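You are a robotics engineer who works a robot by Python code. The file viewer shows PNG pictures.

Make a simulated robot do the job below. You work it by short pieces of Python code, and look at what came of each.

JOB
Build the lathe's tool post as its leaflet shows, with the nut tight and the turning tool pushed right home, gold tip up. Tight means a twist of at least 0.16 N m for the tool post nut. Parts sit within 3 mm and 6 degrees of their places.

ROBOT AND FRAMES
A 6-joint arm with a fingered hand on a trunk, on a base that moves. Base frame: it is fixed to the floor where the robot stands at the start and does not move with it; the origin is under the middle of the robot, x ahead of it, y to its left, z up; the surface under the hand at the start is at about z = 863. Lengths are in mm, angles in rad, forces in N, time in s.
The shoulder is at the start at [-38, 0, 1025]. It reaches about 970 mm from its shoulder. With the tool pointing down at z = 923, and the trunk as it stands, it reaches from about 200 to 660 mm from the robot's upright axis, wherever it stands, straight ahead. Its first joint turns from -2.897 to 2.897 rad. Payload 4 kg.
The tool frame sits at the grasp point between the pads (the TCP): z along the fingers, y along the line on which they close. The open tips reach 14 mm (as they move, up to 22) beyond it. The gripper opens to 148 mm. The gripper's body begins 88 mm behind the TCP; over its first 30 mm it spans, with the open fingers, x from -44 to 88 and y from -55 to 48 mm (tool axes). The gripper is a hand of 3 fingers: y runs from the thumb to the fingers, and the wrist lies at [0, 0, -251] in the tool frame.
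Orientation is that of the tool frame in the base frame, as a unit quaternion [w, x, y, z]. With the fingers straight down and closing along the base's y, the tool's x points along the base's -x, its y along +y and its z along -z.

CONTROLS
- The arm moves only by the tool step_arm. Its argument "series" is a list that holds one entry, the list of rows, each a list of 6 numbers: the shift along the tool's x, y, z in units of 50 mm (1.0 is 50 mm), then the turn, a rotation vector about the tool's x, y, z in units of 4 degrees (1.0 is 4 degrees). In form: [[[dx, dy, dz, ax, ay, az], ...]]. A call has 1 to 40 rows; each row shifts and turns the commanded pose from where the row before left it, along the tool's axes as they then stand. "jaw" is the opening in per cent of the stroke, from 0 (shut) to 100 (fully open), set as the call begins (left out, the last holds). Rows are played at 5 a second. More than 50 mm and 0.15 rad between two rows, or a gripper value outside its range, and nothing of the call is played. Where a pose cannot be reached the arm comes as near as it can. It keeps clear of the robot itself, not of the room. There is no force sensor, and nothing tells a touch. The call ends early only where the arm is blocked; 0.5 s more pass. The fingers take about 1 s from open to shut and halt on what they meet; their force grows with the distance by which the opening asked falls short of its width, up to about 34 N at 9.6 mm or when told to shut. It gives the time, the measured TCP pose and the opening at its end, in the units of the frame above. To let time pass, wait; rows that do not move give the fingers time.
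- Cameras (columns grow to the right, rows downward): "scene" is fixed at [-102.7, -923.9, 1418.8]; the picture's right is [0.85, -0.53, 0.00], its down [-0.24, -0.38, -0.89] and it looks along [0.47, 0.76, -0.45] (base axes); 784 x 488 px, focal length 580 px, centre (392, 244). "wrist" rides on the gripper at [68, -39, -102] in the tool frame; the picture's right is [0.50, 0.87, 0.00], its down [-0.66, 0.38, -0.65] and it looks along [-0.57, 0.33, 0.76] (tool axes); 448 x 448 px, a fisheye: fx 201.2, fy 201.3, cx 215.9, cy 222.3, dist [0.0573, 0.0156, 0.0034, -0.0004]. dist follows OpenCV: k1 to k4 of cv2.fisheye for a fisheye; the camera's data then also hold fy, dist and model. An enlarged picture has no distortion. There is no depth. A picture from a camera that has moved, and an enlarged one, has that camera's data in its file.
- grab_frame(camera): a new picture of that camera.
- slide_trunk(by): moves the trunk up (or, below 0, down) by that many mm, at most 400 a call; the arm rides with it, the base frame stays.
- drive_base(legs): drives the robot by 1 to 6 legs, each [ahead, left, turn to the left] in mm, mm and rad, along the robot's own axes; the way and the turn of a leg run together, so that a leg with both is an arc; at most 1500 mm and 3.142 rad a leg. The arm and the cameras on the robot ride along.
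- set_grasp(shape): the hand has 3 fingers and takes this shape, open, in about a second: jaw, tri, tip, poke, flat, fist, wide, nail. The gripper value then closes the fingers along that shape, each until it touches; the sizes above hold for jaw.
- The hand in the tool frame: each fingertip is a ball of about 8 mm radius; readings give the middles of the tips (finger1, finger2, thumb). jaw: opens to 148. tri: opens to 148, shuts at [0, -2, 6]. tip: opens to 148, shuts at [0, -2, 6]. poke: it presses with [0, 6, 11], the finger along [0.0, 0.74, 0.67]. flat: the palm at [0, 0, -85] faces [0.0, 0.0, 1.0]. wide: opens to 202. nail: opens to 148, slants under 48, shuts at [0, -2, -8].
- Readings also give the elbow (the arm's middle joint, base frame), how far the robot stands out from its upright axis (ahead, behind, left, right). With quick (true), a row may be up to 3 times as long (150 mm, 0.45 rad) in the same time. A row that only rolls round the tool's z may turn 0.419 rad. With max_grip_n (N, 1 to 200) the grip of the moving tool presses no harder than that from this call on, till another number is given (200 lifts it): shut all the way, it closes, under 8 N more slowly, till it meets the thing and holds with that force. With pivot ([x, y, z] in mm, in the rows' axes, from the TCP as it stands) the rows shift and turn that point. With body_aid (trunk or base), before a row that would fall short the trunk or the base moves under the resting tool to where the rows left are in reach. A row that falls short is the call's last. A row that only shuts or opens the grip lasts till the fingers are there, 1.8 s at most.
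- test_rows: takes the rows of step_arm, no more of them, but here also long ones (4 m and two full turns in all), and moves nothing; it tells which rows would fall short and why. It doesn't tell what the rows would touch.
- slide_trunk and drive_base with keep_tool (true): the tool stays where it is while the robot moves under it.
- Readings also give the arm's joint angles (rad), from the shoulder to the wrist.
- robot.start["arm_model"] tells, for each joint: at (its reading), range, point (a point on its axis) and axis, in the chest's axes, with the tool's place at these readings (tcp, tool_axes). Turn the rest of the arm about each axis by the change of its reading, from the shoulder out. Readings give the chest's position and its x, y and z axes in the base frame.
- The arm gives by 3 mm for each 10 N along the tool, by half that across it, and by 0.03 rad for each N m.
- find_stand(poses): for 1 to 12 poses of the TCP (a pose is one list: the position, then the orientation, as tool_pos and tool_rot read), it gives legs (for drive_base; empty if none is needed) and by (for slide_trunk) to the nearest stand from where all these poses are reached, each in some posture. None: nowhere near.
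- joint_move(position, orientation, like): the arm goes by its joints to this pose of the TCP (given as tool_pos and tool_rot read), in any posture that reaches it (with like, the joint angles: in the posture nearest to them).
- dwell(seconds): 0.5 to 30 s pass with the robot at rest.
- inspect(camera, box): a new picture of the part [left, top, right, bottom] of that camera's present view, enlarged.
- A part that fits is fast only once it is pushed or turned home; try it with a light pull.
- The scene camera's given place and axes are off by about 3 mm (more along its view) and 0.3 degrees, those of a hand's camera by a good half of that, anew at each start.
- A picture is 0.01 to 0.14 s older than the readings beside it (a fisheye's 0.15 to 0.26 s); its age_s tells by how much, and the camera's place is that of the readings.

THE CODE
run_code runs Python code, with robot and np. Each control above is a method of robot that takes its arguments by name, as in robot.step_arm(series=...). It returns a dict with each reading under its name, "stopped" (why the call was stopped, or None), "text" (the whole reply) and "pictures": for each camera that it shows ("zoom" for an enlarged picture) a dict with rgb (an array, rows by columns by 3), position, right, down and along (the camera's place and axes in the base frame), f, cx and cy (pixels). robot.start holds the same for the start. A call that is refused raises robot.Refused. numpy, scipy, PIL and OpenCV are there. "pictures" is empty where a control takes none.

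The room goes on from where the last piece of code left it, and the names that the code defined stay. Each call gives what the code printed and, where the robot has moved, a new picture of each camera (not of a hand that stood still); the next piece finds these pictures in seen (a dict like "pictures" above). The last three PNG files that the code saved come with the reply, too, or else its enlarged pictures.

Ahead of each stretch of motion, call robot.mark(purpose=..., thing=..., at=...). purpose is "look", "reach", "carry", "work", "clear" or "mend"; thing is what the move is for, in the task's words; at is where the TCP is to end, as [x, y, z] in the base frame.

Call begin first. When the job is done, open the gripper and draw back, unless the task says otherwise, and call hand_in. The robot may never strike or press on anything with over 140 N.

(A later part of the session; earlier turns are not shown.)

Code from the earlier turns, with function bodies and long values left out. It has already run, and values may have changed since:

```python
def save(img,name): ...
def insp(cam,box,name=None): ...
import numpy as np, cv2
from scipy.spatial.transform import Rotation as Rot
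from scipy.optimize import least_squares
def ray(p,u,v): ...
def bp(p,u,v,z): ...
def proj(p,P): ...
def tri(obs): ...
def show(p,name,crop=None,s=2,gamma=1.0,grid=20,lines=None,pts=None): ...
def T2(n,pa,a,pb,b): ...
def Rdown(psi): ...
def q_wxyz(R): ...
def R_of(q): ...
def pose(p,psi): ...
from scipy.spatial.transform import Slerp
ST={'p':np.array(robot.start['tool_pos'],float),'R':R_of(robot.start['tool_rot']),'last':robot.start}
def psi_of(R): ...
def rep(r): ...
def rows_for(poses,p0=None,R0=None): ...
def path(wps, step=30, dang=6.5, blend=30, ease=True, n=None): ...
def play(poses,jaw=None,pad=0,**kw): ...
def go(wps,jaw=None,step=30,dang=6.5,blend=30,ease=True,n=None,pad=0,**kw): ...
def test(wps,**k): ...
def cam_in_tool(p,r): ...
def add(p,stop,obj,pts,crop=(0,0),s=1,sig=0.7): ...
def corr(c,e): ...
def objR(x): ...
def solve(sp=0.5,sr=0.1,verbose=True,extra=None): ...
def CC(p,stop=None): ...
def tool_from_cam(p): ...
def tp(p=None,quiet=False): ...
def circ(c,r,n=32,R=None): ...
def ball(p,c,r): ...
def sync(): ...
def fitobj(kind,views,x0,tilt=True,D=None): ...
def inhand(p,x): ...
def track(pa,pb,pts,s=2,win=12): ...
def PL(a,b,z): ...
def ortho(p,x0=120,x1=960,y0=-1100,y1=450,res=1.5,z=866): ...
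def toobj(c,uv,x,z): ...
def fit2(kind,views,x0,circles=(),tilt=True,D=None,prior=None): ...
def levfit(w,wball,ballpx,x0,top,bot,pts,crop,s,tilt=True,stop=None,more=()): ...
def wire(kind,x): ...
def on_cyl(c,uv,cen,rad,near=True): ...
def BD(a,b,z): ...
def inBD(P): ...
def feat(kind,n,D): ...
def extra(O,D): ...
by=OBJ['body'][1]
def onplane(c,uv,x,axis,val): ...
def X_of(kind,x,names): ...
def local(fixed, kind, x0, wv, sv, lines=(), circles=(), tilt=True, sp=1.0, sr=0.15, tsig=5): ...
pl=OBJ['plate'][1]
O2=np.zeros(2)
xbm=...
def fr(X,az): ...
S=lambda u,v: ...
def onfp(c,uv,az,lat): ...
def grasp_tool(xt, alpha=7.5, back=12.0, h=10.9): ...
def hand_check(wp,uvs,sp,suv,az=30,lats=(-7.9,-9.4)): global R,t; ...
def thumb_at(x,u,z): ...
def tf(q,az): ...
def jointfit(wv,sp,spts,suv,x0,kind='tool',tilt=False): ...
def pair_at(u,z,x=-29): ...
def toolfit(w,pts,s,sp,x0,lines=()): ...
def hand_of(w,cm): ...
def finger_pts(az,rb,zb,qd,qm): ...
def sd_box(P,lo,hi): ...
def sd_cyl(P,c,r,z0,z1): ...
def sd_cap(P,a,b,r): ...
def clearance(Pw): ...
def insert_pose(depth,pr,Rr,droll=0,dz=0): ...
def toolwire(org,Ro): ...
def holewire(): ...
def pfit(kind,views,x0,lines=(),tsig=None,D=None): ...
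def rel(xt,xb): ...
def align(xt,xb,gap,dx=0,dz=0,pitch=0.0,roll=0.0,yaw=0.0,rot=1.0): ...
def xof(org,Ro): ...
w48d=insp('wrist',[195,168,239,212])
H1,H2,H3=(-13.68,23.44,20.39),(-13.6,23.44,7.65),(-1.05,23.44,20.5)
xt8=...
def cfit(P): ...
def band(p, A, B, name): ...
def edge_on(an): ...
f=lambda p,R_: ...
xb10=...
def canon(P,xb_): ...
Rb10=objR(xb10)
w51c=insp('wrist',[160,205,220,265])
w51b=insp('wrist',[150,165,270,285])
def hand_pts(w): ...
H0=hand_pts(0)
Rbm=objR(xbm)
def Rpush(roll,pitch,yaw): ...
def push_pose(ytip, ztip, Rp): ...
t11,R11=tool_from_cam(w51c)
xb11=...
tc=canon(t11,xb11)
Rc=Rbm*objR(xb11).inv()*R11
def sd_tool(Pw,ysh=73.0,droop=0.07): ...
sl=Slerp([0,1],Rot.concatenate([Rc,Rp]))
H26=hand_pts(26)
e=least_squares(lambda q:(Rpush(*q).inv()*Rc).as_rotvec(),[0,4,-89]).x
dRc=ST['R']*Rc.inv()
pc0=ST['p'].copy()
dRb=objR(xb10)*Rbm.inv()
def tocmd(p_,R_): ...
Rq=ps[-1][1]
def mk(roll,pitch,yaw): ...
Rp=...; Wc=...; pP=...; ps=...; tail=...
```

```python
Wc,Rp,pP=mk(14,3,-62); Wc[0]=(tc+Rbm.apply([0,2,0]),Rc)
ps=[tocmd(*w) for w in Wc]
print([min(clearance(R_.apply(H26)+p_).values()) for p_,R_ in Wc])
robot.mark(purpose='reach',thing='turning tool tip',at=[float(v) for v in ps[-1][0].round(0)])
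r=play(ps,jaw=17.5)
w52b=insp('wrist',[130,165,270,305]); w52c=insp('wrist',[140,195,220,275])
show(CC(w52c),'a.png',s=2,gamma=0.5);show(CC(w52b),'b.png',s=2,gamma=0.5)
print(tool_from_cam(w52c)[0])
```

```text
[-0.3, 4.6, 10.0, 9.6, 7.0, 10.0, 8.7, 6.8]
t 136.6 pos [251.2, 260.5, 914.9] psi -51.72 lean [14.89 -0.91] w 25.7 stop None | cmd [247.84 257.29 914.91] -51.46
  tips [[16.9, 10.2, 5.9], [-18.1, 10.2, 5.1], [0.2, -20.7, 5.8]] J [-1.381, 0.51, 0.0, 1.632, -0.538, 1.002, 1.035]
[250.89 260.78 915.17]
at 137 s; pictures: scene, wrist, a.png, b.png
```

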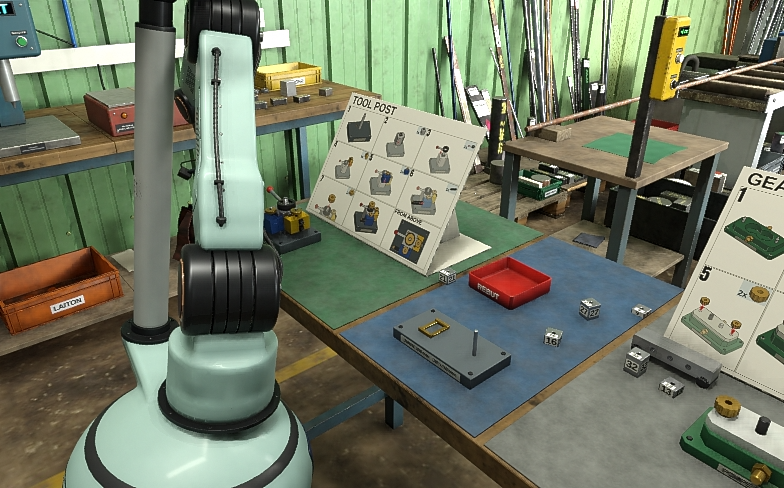

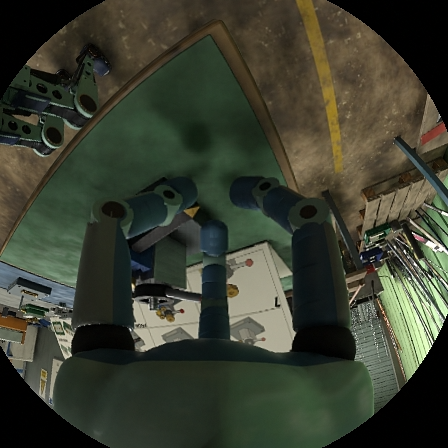

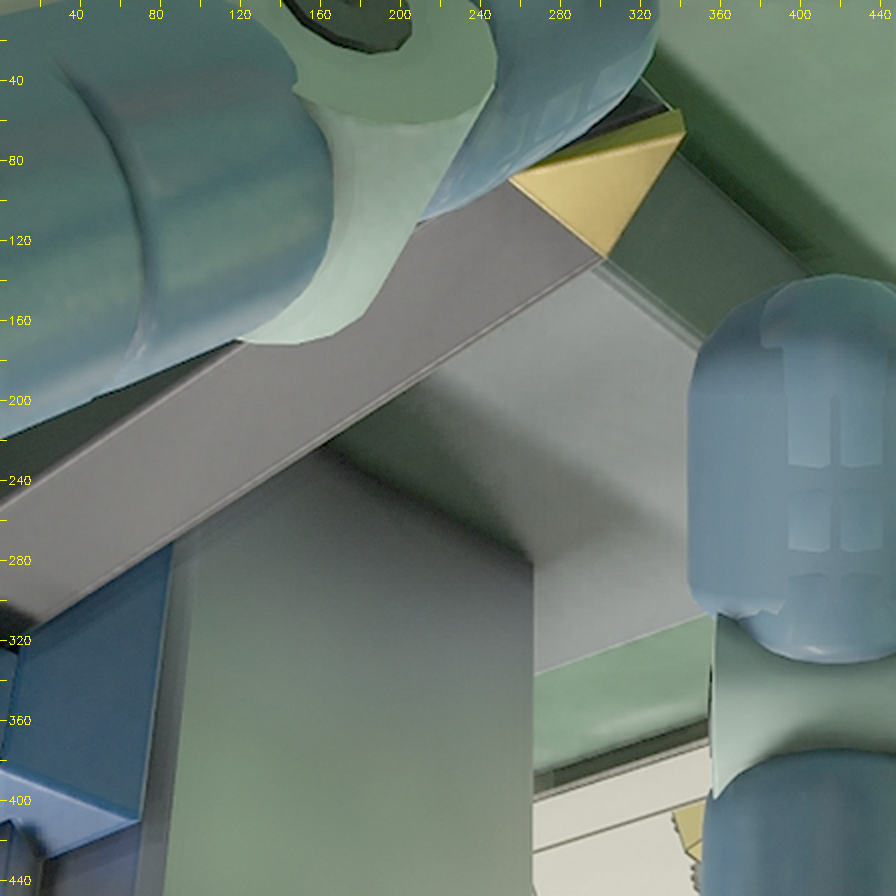

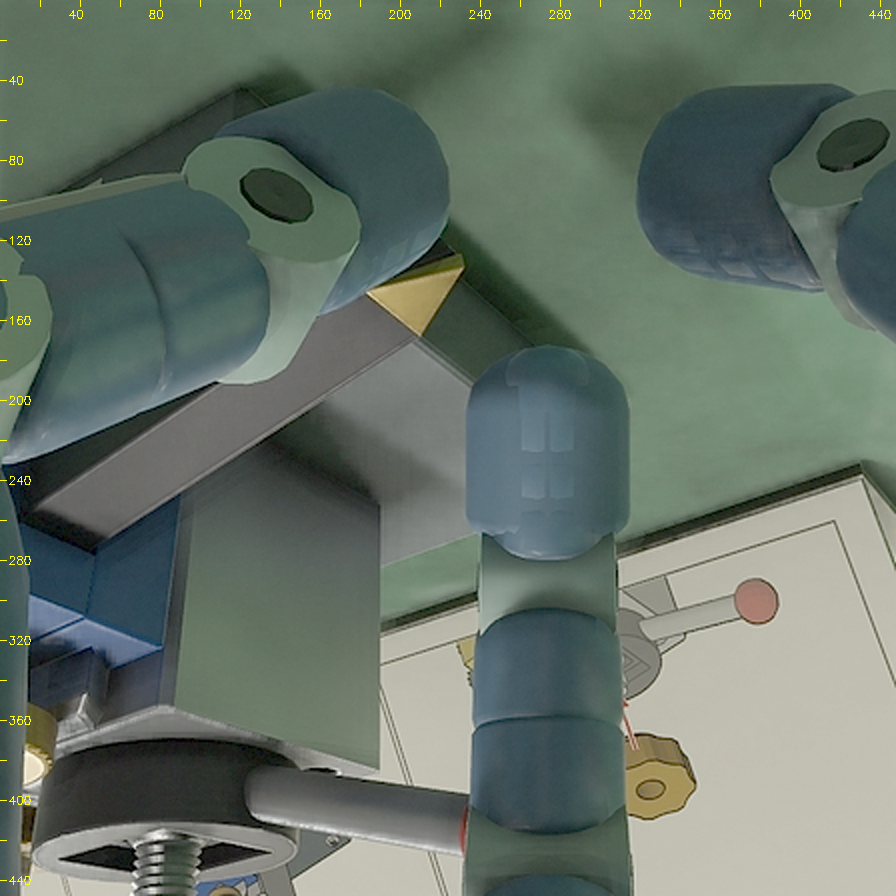

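```python
for z in (12.5,13,13.5,14):
    print(z,[toobj(CC(w48d),np.array(uv)/2,xt8,z).round(1).tolist() for uv in [(357,445),(652,302)]],[toobj(CC(w51b),np.array(uv)/2,xt8,z).round(1).tolist() for uv in []])
t12,R12=tool_from_cam(w52c)
_,cm12=local([(w52c,'blue',xb10,{'it+':(141,821),'ib+':(175,542),H3:(17,648)},O2,2),(w52b,'blue',xb10,{'it+':(163,644),H3:(95,551)},O2,2)],None,None,[],[],sp=1.0,sr=0.15)
th12,Rh12=hand_of(w52c,cm12); print('TCP in blue',Rb10.inv().apply(th12-xb10[:3]))
def toolx(q,xb_):
    # q: y of shoulder, yaw, pitch, roll ; passes through the hole's mouth
    Rb_=objR(xb_); Rt=Rb_*Rot.from_euler('z',90+q[1],degrees=True)*Rot.from_euler('y',-q[2],degrees=True)*Rot.from_euler('x',q[3],degrees=True)
    m=Rb_.apply([-7.35,23.44,13.7])+xb_[:3]
    return m+Rt.apply([q[0]-23.44,0,-6.0]),Rt
GOLD={'t':(10.6,0,13.2),'+':(0,5.4,13.2),'-':(0,-5.4,13.2)}
def fit_in(xb_,cm,pts,lines,q0=(73,0,-3,0)):
    def res(q):
        o,Rt=toolx(q,xb_); out=[np.array([q[1]/3,q[3]/2,(q[2]+2)/3])]
        for p,k,uv in pts: out.append((proj(cm(p),(Rt.apply(GOLD[k])+o)[None])[0]-np.array(uv)/2)/(cm(p)['f']/900))
        for p,sg,uvs in lines:
            A,B=proj(cm(p),Rt.apply([(0,sg*5.9,12),(-40,sg*5.9,12)])+o); n=np.array([B[1]-A[1],A[0]-B[0]]); n/=np.linalg.norm(n)
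            out.append((np.array(uvs)/2-A)@n/(cm(p)['f']/900))
        return np.concatenate(out)
    s=least_squares(res,q0); print('q',s.x,'sd',np.sqrt(np.diag(np.linalg.inv(s.jac.T@s.jac))),'res',res(s.x).round(1).tolist())
    o,Rt=toolx(s.x,xb_); tip=Rt.apply([11,0,11])+o; print('tip in blue',objR(xb_).inv().apply(tip-xb_[:3])); return s.x,tip
q12,tip12=fit_in(xb10,cm12,[(w52c,'t',(686,133)),(w52c,'+',(510,179)),(w52c,'-',(606,257))],[(w52c,-1,[(30,630),(330,440)]),(w52c,1,[(0,508),(240,342)])])
print('tip in hand',Rh12.inv().apply(tip12-th12))
```

```text
12.5 [[0.2, 5.6, 12.5], [10.6, 0.1, 12.5]] []
13 [[0.5, 5.7, 13.0], [10.9, 0.3, 13.0]] []
13.5 [[0.8, 5.8, 13.5], [11.2, 0.4, 13.5]] []
14 [[1.2, 5.9, 14.0], [11.5, 0.6, 14.0]] []
cam corr [-0.45  1.85 -1.43 -0.    0.04  0.08] obj [] sd [] rms 7.78 max 30.0
TCP in blue [ -8.65 103.71  19.12]
q [ 81.91   0.55 -10.77   0.1 ] sd [0.66 0.87 1.01 0.84] res [0.2, 0.0, -2.9, -0.6, 1.1, -0.5, -0.4, 1.8, 0.2, -1.2, 1.7, 0.2, -0.0]
tip in blue [-8.01 92.61  5.64]
tip in hand [-7.94 -6.86 13.98]
at 137 s; pictures: none, as the robot has not moved
```

```python
dB=objR(xb10)*Rbm.inv()
xbody=np.r_[dB.apply(by[:3]-xbm[:3])+xb10[:3],by[3]+xb10[3]-xbm[3],xb10[4]-xbm[4],xb10[5]-xbm[5]]
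print(xbody)
_,cm12=local([(w52c,'blue',xb10,{'it+':(141,821),H3:(17,648)},O2,2),(w52b,'blue',xb10,{'it+':(163,644),H3:(95,551)},O2,2)],None,None,[],[],sp=1.0,sr=0.15)
th12,Rh12=hand_of(w52c,cm12); print('TCP in blue',Rb10.inv().apply(th12-xb10[:3]))
q12,tip12=fit_in(xb10,cm12,[(w52c,'t',(686,133)),(w52c,'+',(510,179)),(w52c,'-',(606,257))],[(w52c,-1,[(30,630),(330,440)]),(w52c,1,[(0,508),(240,342)])])
print('tip in hand',Rh12.inv().apply(tip12-th12))
o,Rt=toolx(q12,xb10)
show(cm12(w52b),'a.png',s=2,gamma=0.5,lines=toolwire(o,Rt)+[(l,(0,255,255)) for l in wire('blue',xb10)+wire('body',xbody)])
s52=insp('scene',[250,170,330,250],'b.png')
```

```text
[314.42 166.52 886.19   9.57  -0.35  -0.5 ]
cam corr [-1.12  2.21  0.89 -0.07 -0.06 -0.01] obj [] sd [] rms 1.21 max 3.0
TCP in blue [ -7.25 101.85  18.1 ]
q [ 80.61   0.09 -11.15   1.34] sd [0.63 0.86 0.99 0.82] res [0.0, 0.7, -3.0, -0.0, 1.1, -0.5, 0.1, 1.5, 0.1, -0.1, 2.5, 0.9, 0.2]
tip in blue [-7.34 91.29  5.42]
tip in hand [-7.23 -7.09 13.02]
at 137 s; pictures: a.png, b.png
```

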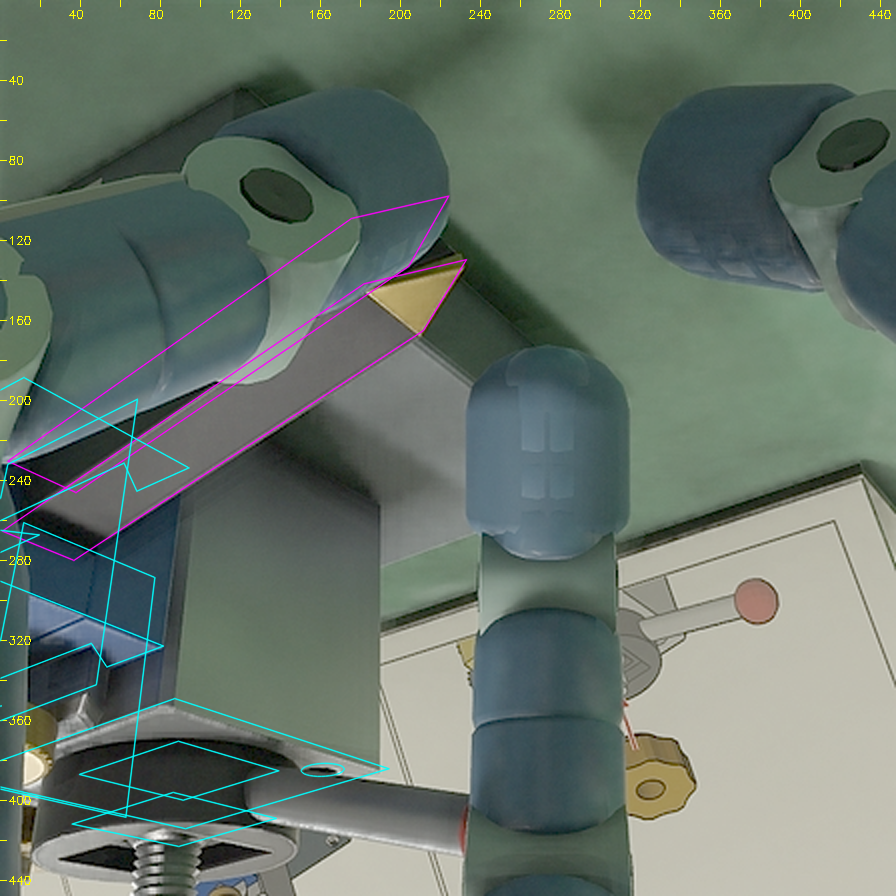

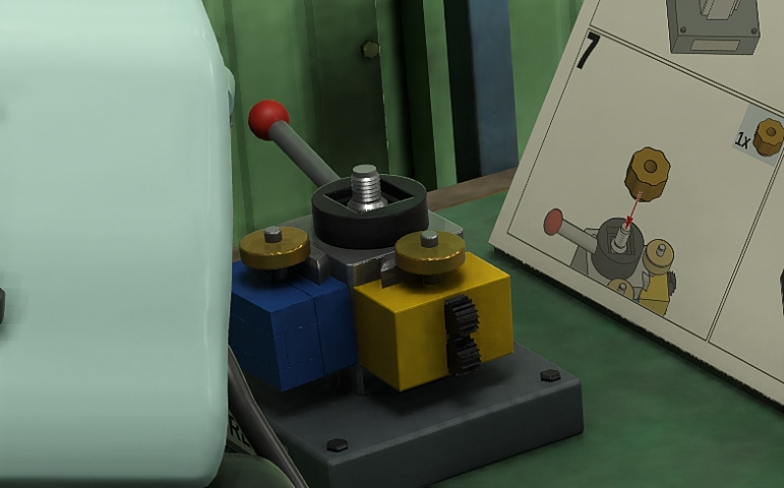

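```python
print([toobj(CC(w48d),np.array(uv)/2,xt8,z).round(1).tolist() for uv,z in [((592,186),0),((640,213),0),((630,254),11.9),((675,281),11.9)]])
o,Rt=toolx(q12,xb10)
NOSE=np.array([9.5,0,5.0]); nose=Rt.apply(NOSE)+o; print('nose in blue',Rb10.inv().apply(nose-xb10[:3]),'in hand',Rh12.inv().apply(nose-th12))
G=np.array([-7.8,-4.5,6.0])
g=Rh12.apply(G)+th12; print('groove in blue',Rb10.inv().apply(g-xb10[:3]))
TP=np.array([(x,y*min(1,(11.8-x)/11.8),z) for x in np.linspace(-30,11,42) for y in (-6,0,6) for z in (0,4,8,13)]); TP[:,0]-=np.where(TP[:,0]>0,(13-TP[:,2])/13*2.5*TP[:,0]/11,0)
TW=Rt.apply(TP)+o
from scipy.spatial import cKDTree
kd=cKDTree(TW)
for d,w in [((0,0,0),26),((0,6,-4),26),((0,6,-4),0),((0,5,-9),0),((0,3,-13),0),((0,0,-13),0),((0,-3,-13),0),((0,-6,-6),0),((0,-10,-1),0),((0,-16,0),0),((0,-25,0),0),((0,-40,0),0)]:
    Pw=Rh12.apply(hand_pts(w))+th12+Rb10.apply(d); c_=clearance(canon(Pw,xb10)); k_=sorted(c_,key=c_.get)[:2]
    print(d,w,[(k,c_[k]) for k in k_],'tool %.1f'%kd.query(Pw)[0].min())
```

```text
[[6.7, 0.8, 0.0], [6.7, -1.3, 0.0], [11.4, 1.5, 11.9], [11.4, -0.3, 11.9]]
nose in blue [-7.48 88.66 -0.17] in hand [-8.59 -9.36 18.61]
groove in blue [-6.38 92.47 12.77]
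(0, 0, 0) 26 [('ball', 5.2), ('handle', 8.7)] tool 5.1
(0, 6, -4) 26 [('ball', 6.2), ('handle', 9.7)] tool 8.1
(0, 6, -4) 0 [('ball', 13.0), ('handle', 16.5)] tool 3.8
(0, 5, -9) 0 [('ball', 11.8), ('handle', 15.3)] tool 3.4
(0, 3, -13) 0 [('ball', 11.1), ('handle', 14.6)] tool 2.6
(0, 0, -13) 0 [('ball', 9.4), ('handle', 12.9)] tool 0.7
(0, -3, -13) 0 [('ball', 7.5), ('handle', 11.0)] tool 0.2
(0, -6, -6) 0 [('ball', 6.6), ('handle', 10.1)] tool 0.4
(0, -10, -1) 0 [('ball', 7.2), ('handle', 10.7)] tool 0.4
(0, -16, 0) 0 [('ball', 4.4), ('handle', 7.9)] tool 0.2
(0, -25, 0) 0 [('ball', 4.4), ('handle', 7.7)] tool 0.1
(0, -40, 0) 0 [('handle', 8.9), ('body', 12.7)] tool 0.4
at 137 s; pictures: none, as the robot has not moved
```

```python
p0=ST['p'].copy(); R0=ST['R']
D1=[(-0.3,4,-1),(-0.7,6,-5)]; D2=[(-1.1,5.5,-10),(-1.1,3.5,-13.5)]; D3=[(-1.1,-2,-13),(-1.1,-6,-5),(-1.1,-12,-1),(-1.1,-40,0)]
print(robot.test_rows(series=[rows_for([(p0+Rb10.apply(d),R0) for d in D1+D2+D3])])['text'])
```

```text
every row is in reach
fingertips at the last pose, as now bent (base frame): [[256.0, 239.0, 909.0], [277.0, 211.0, 915.0], [242.0, 207.0, 906.0]]
at 137 s; pictures: scene, wrist
```

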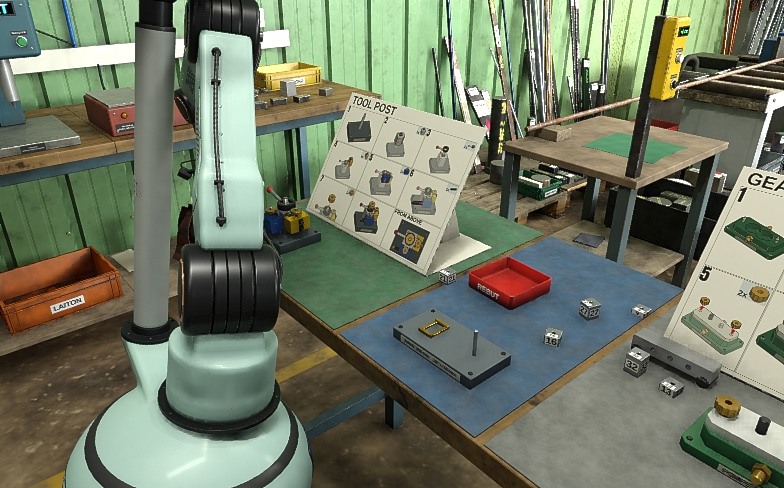

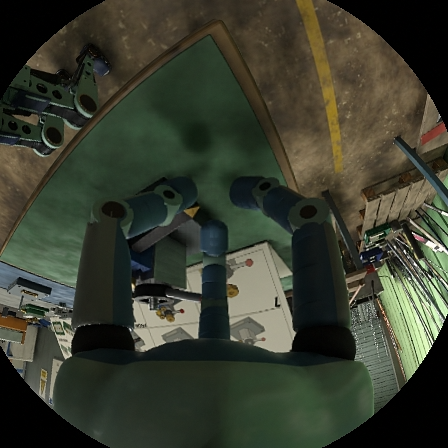

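```python
DD=[(-0.3,3.5,-2),(-0.7,5.5,-7.5),(-1.1,4.5,-13)]
print([min(clearance(canon(Rh12.apply(hand_pts(20))+th12+Rb10.apply(d),xb10)).values()) for d in DD])
robot.mark(purpose='reach',thing='turning tool tip',at=[float(v) for v in (p0+Rb10.apply(DD[-1])).round(0)])
r=play([(p0+Rb10.apply(d),R0) for d in DD],jaw=13.5,max_grip_n=20)
w53b=insp('wrist',[125,175,265,315]); w53c=insp('wrist',[165,180,235,250])
show(CC(w53c),'a.png',s=2,gamma=0.5);show(CC(w53b),'b.png',s=2,gamma=0.5)
print(tool_from_cam(w53c)[0])
```

```text
[7.8, 7.0, 6.6]
t 137.5 pos [250.5, 264.6, 903.5] psi -51.83 lean [14.84 -1.03] w 21.2 stop None | cmd [246.42 261.66 901.9 ] -51.46
  tips [[15.0, 8.2, 4.8], [-15.3, 8.8, 4.8], [-0.4, -18.7, 6.1]] J [-1.379, 0.536, 0.0, 1.627, -0.545, 0.983, 1.049]
[250.54 264.55 902.55]
at 138 s; pictures: scene, wrist, a.png, b.png
```

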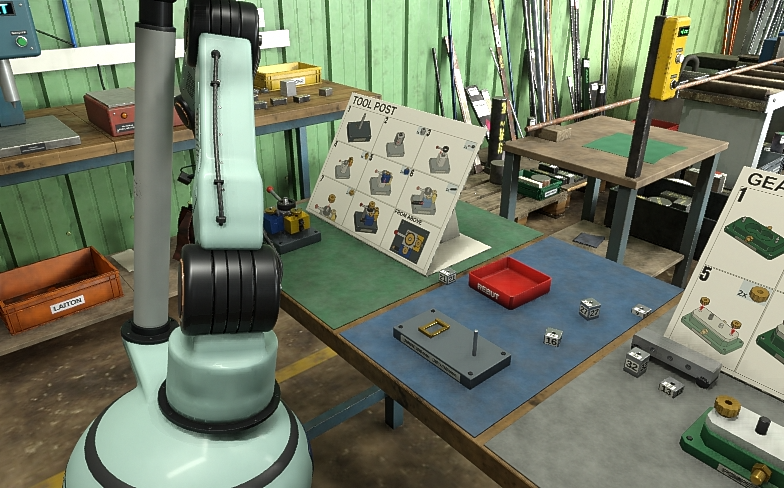

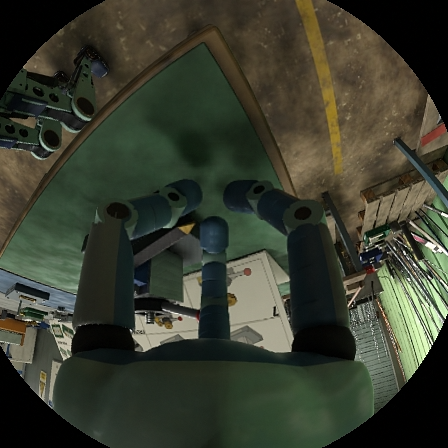

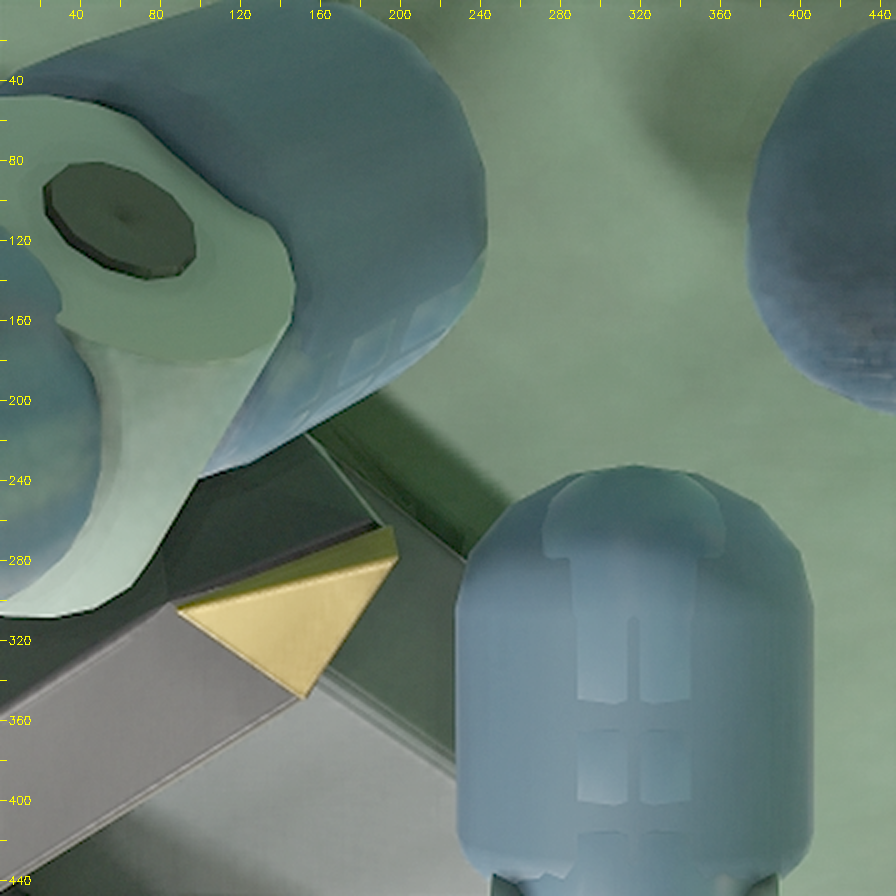

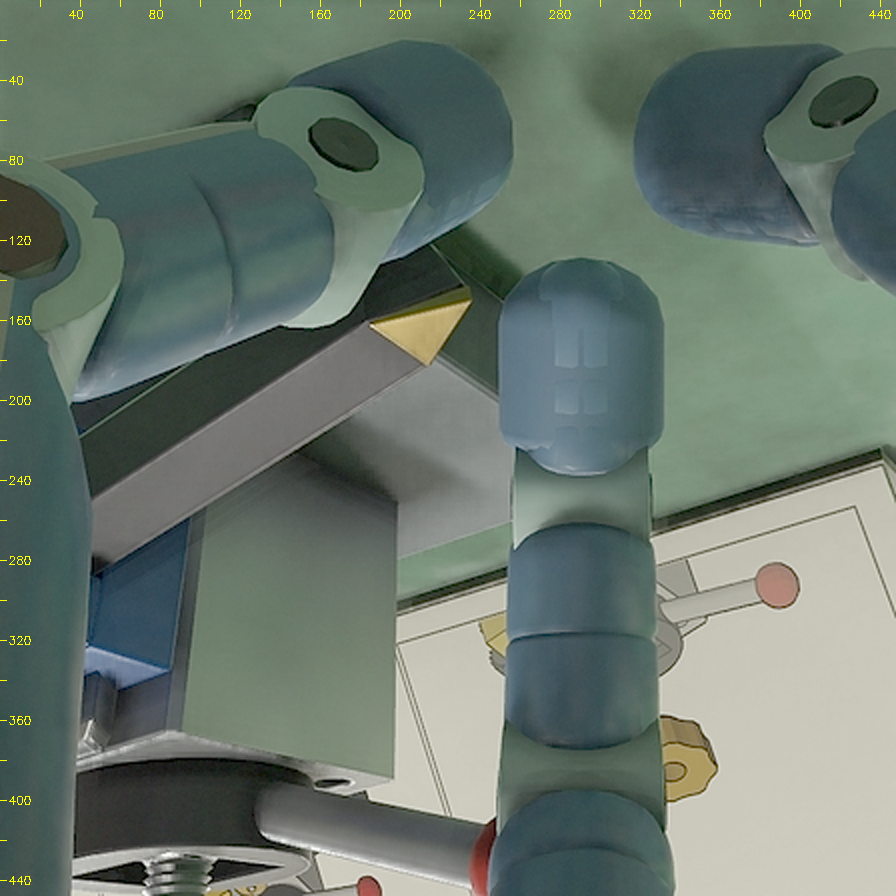

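```python
c2=cm12(w52b)
BT=onplane(c2,np.array((378,771))/2,xb10,1,23.9); BB=onplane(c2,np.array((380,507))/2,xb10,1,23.9); print(BT,BB)
_,cm13=local([(w53b,'blue',xb10,{'it+':(169,669),H3:(98,578),tuple(BT):(394,777),tuple(BB):(398,504)},O2,2)],None,None,[],[],sp=1.0,sr=0.15)
th13,Rh13=hand_of(w53c,cm13); print('TCP in blue',Rb10.inv().apply(th13-xb10[:3]))
GOLD={'t':(10.9,0.2,13.2),'+':(0.5,5.6,13.2),'-':(0.5,-5.4,13.2)}
P13=[(w53c,'t',(398,559)),(w53c,'+',(177,610)),(w53c,'-',(304,699))]; L13=[(w53c,-1,[(0,888)]),(w53c,1,[(0,712)]),(w53b,-1,[(100,574)]),(w53b,1,[(95,497)])]
q13,tip13=fit_in(xb10,cm13,P13,L13,q12)
cmm=lambda p: cm13(p) if (p is w53b or p is w53c) else cm12(p)
q14,tip14=fit_in(xb10,cmm,P13+[(w52c,'t',(686,133)),(w52c,'+',(510,179)),(w52c,'-',(606,257))],L13+[(w52c,-1,[(30,630),(330,440)]),(w52c,1,[(0,508),(240,342)])],q12)
for q in (q13,q14):
    o,Rt=toolx(q,xb10); nose=Rt.apply([9.0,0,6])+o; g=Rh13.apply(G)+th13
    print('nose',Rb10.inv().apply(nose-xb10[:3]),'groove',Rb10.inv().apply(g-xb10[:3]))
```

```text
[60.63 23.9  36.63] [ 59.14  23.9  -13.11]
cam corr [-0.11  1.33  0.17 -0.24 -0.06  0.11] obj [] sd [] rms 0.99 max 2.3
TCP in blue [ -7.57 106.88   5.53]
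q [ 80.66  -0.03 -11.09   0.41] sd [0.67 0.83 0.85 0.8 ] res [-0.0, 0.2, -3.0, -1.4, 0.5, 0.7, 0.8, 1.8, 0.2, 1.0, 1.4, 2.3, 0.1]
tip in blue [-7.28 91.34  5.49]
q [ 79.64  -1.07 -12.27   0.69] sd [0.36 0.51 0.54 0.6 ] res [-0.4, 0.3, -3.4, -2.5, 0.7, 0.7, 1.2, 0.2, 0.4, -0.2, 1.0, 1.0, -1.2, 2.3, 0.2, 1.4, 1.0, 2.3, -0.3, -0.0, 2.2, 1.0, -0.1]
tip in blue [-6.04 90.16  4.31]
nose [-7.31 88.42  0.96] groove [-6.73 97.5   0.2 ]
nose [-6.15 87.14 -0.15] groove [-6.73 97.5   0.2 ]
at 138 s; pictures: none, as the robot has not moved
```

```python
p0=ST['p'].copy(); R0=ST['R']
robot.mark(purpose='work',thing='turning tool',at=[float(v) for v in (p0+Rb10.apply([-0.5,-44,13])).round(0)])
r=play([(p0+Rb10.apply(d),R0) for d in [(0,-2,-0.3),(0,-5,-0.5),(0,-7.5,-0.5),(0,-9.5,0)]],jaw=0)
w54b=insp('wrist',[125,175,265,315]); w54c=insp('wrist',[165,180,235,250])
show(CC(w54c),'a.png',s=2,gamma=0.5);show(CC(w54b),'b.png',s=2,gamma=0.5)
print(tool_from_cam(w54c)[0])
```

```text
t 138.8 pos [253.1, 254.8, 903.7] psi -51.83 lean [14.84 -1.03] w 0.1 stop None | cmd [248.03 252.3  901.86] -51.46
  tips [[7.3, 4.5, 6.8], [-8.9, 5.4, 6.1], [0.0, -6.3, 6.8]] J [-1.372, 0.51, 0.0, 1.665, -0.55, 0.967, 1.052]
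[252.39 253.9  904.05]
at 139 s; pictures: scene, wrist, a.png, b.png
```

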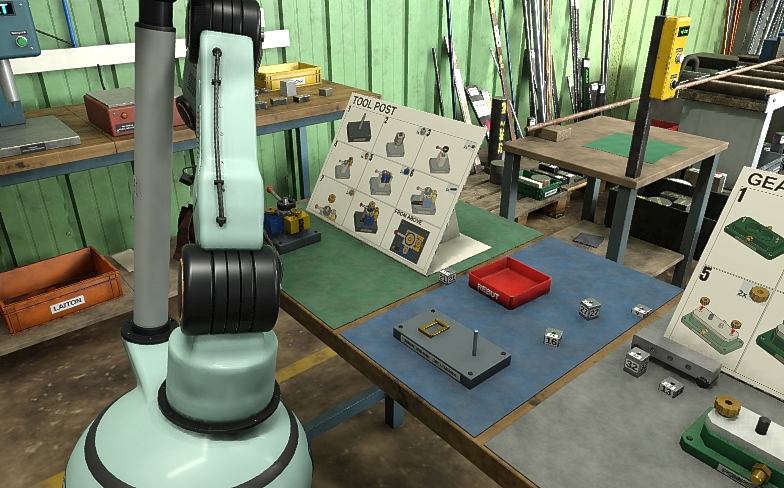

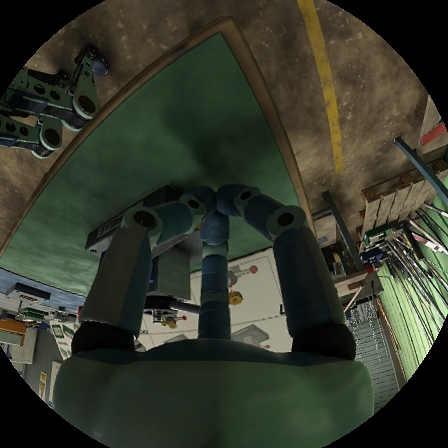

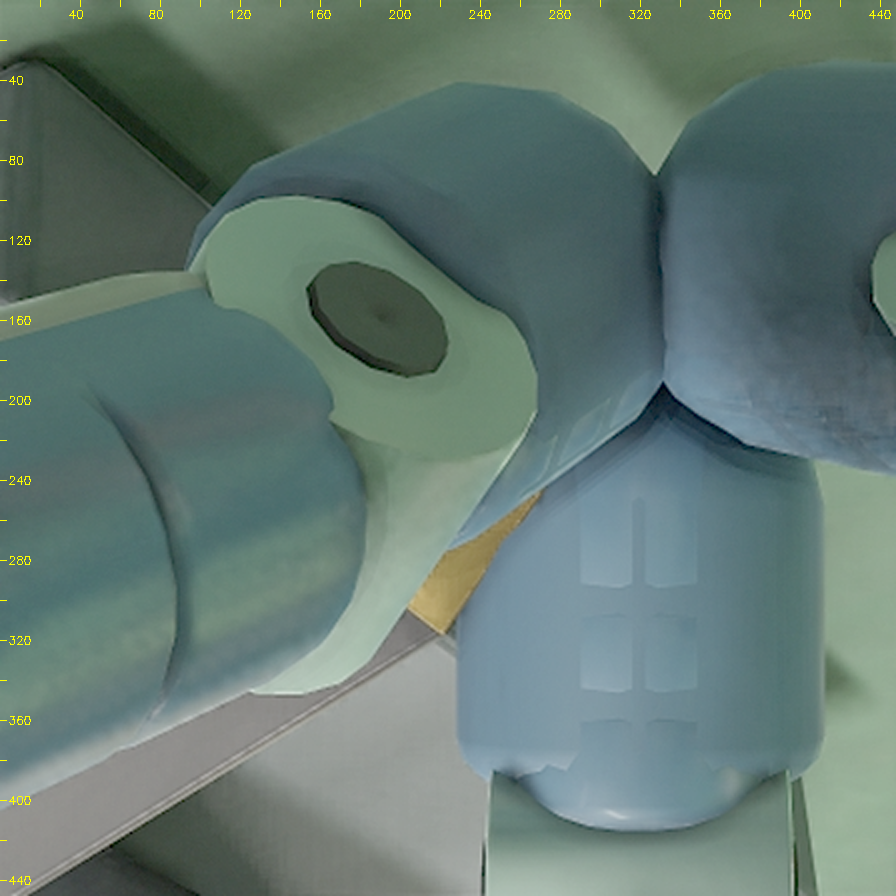

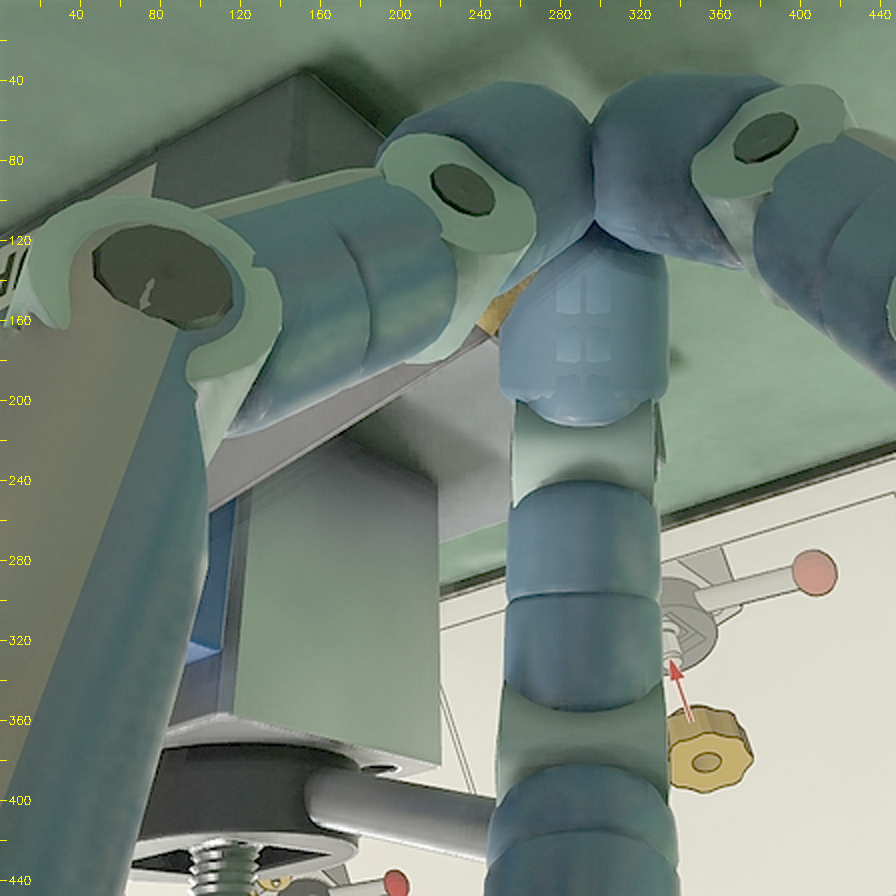

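```python
_,cm14=local([(w54b,'blue',xb10,{'it+':(221,650),tuple(BT):(441,766),tuple(BB):(438,487)},O2,2)],None,None,[],[],sp=1.0,sr=0.15)
th14,Rh14=hand_of(w54c,cm14); print('TCP in blue',Rb10.inv().apply(th14-xb10[:3]))
for q in (q13,q14):
    o,Rt=toolx(q,xb10); Pg=Rt.apply([GOLD['-'],GOLD['t']])+o
    print(proj(cm14(w54c),Pg)*2, 'seen',(442,634),'| before',proj(cm13(w53c),Pg)[0]*2,(304,699),'apex in hand',Rh14.inv().apply(Pg[1]-th14))
```

```text
cam corr [ 0.07  0.36  0.15 -0.07  0.01  0.04] obj [] sd [] rms 0.30 max 0.5
TCP in blue [-8.   96.85  6.03]
[[457.09 634.19]
 [552.56 487.57]] seen (442, 634) | before [309.08 699.66] (304, 699) apex in hand [-5.07 -1.67 -1.14]
[[450.46 635.44]
 [547.11 489.44]] seen (442, 634) | before [304.62 700.01] (304, 699) apex in hand [-6.44 -1.31  0.37]
at 139 s; pictures: none, as the robot has not moved
```

```python
p0=ST['p'].copy(); R0=ST['R']
r=play([(p0+Rb10.apply(d),R0) for d in [(0,-1,2),(0,-2.2,5),(0,-3.8,8),(-0.2,-6,10.5),(-0.4,-9,12),(-0.5,-12,12.6)]])
w55b=insp('wrist',[125,175,265,315]); w55c=insp('wrist',[165,180,235,250])
show(CC(w55c),'a.png',s=2,gamma=0.5);show(CC(w55b),'b.png',s=2,gamma=0.5)
print(tool_from_cam(w55c)[0])
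```

```text
t 140.5 pos [252.5, 242.6, 916.3] psi -51.83 lean [14.84 -1.03] w 0.1 stop None | cmd [249.16 240.26 914.38] -51.46
  tips [[6.2, 5.5, 7.3], [-4.6, 2.5, 3.5], [-0.2, -3.6, 6.0]] J [-1.372, 0.468, 0.0, 1.702, -0.548, 0.974, 1.047]
[252.68 242.01 914.77]
at 140 s; pictures: scene, wrist, a.png, b.png
```

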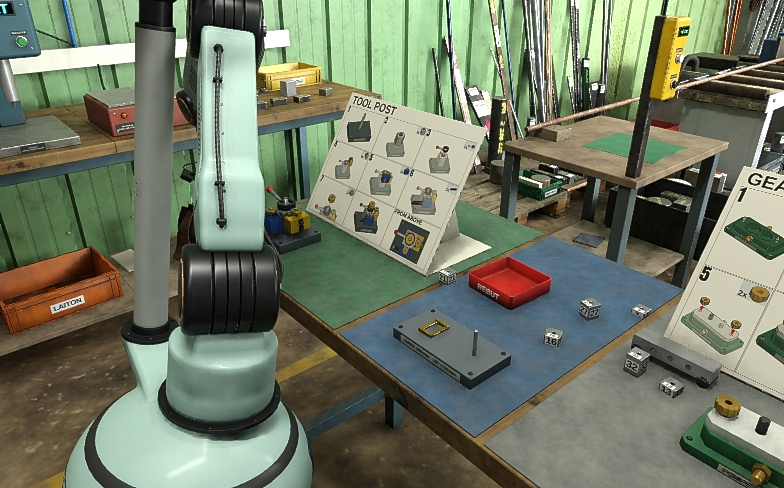

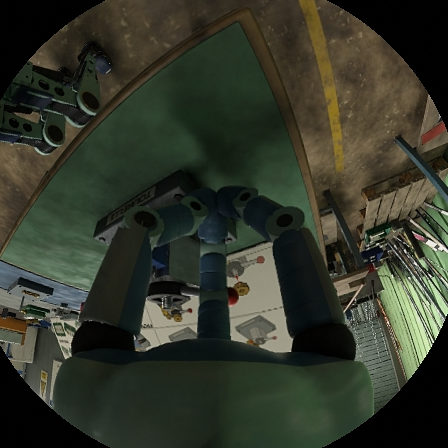

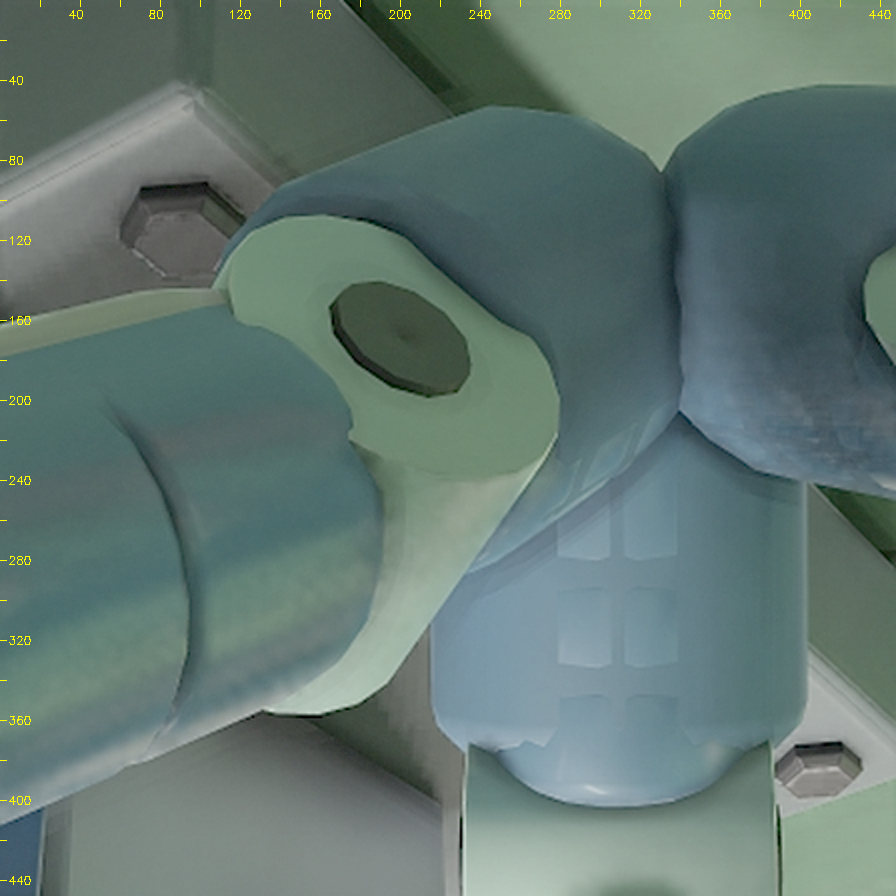

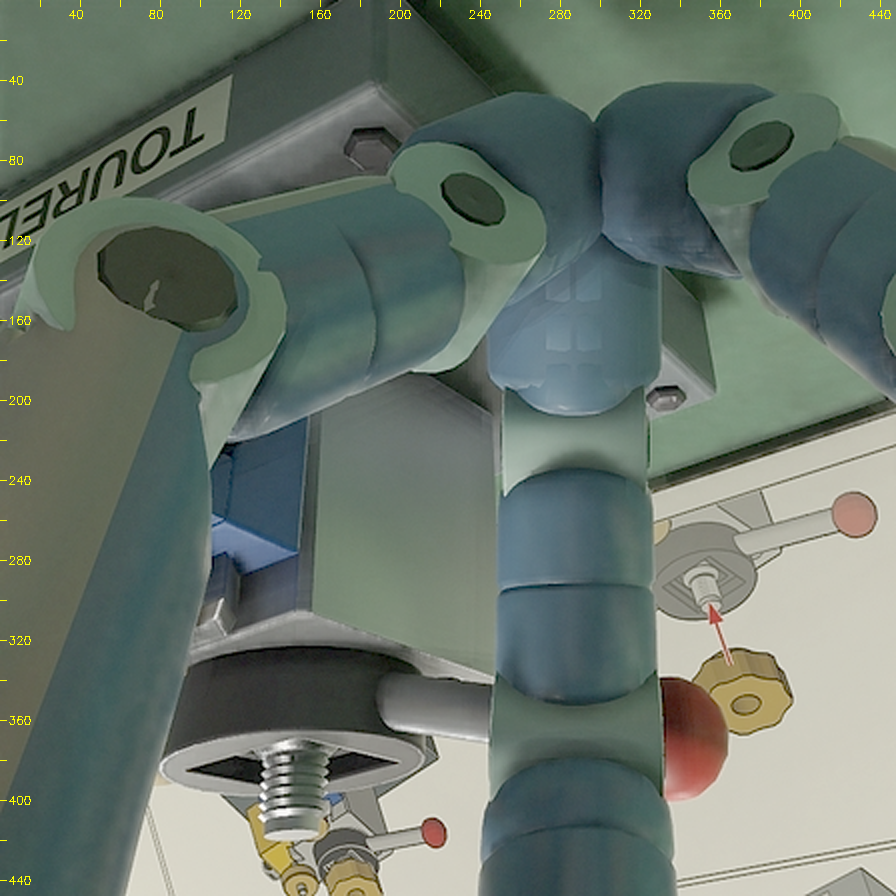

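```python
w55d=insp('wrist',[145,232,180,267]); show(CC(w55d),'a.png',s=2,gamma=0.45)
s55=insp('scene',[250,185,320,255],'b.png')
show(seen['wrist'],'c.png',crop=[80,160,300,320],s=4,gamma=0.5)
```

```text
at 140 s; pictures: a.png, b.png, c.png
```

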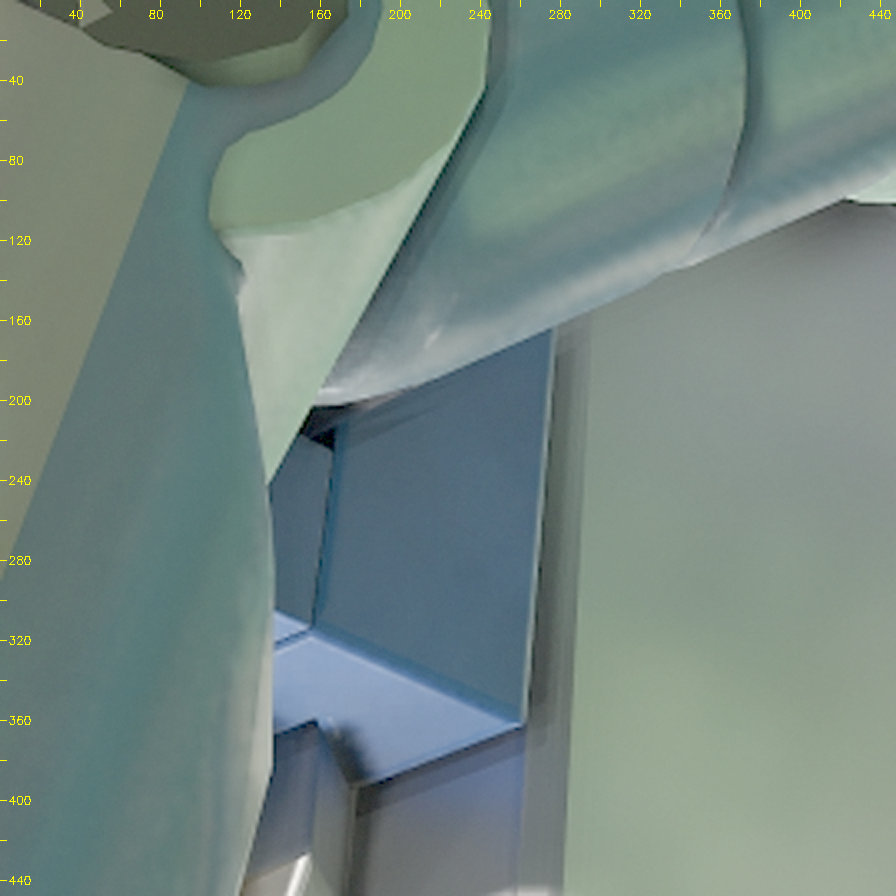

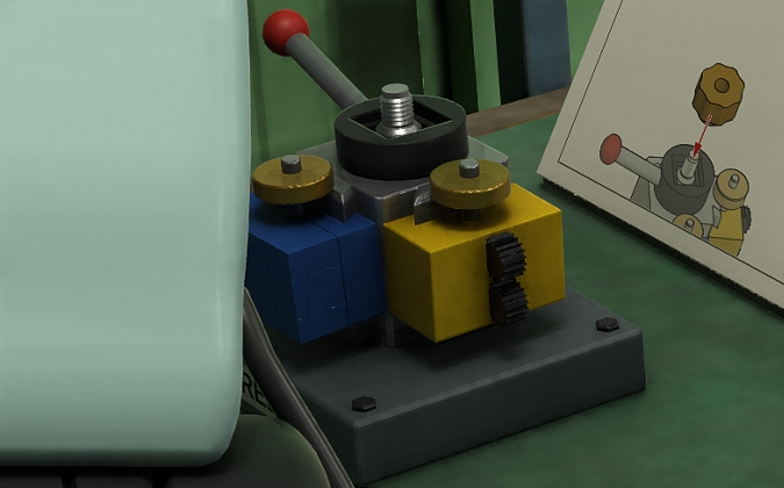

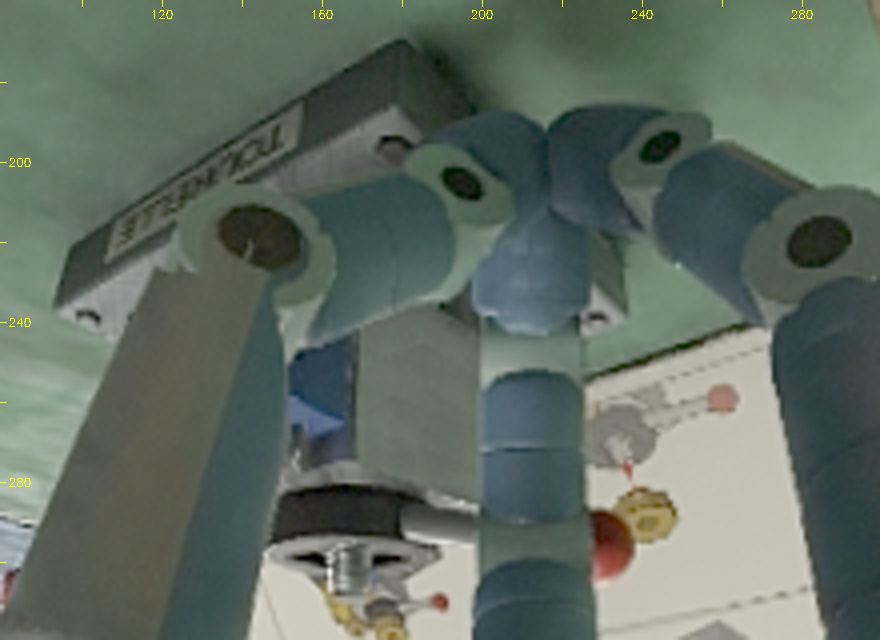

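```python
_,cm15=local([(w55d,'blue',xb10,{'it+':(524,724),H3:(333,450)},O2,2),(w55b,'blue',xb10,{'it+':(298,553)},O2,2),(w55b,'plate',pl,{'b++':(665,400),'b-+':(372,152)},O2,2)],None,None,[],[],sp=1.0,sr=0.15)
th15,Rh15=hand_of(w55c,cm15); print('TCP in blue',Rb10.inv().apply(th15-xb10[:3]))
L=[]
for q,col in [((70.5,0,0,0),(255,0,0)),((70.5,0,-3,0),(255,255,0)),((72,0,-6,0),(0,255,255)),((76,0,-9,0),(255,0,255))]:
    o,Rt=toolx(q,xb10); L+=[(toolwire(o,Rt)[0],col)]
    print(q,'apex in hand',Rh15.inv().apply(Rt.apply(GOLD['t'])+o-th15))
show(cm15(w55b),'a.png',s=2,gamma=0.5,lines=L); show(cm15(w55d),'b.png',s=2,gamma=0.5,lines=L)
```

```text
cam corr [ 0.52  0.7  -1.37  0.02  0.02 -0.02] obj [] sd [] rms 0.70 max 1.4
TCP in blue [-10.13  86.08  17.91]
(70.5, 0, 0, 0) apex in hand [-5.74  0.56 -2.04]
(70.5, 0, -3, 0) apex in hand [-5.    0.19  0.9 ]
(72, 0, -6, 0) apex in hand [-3.05  0.41  3.92]
(76, 0, -9, 0) apex in hand [1.   1.61 7.33]
at 140 s; pictures: a.png, b.png
```

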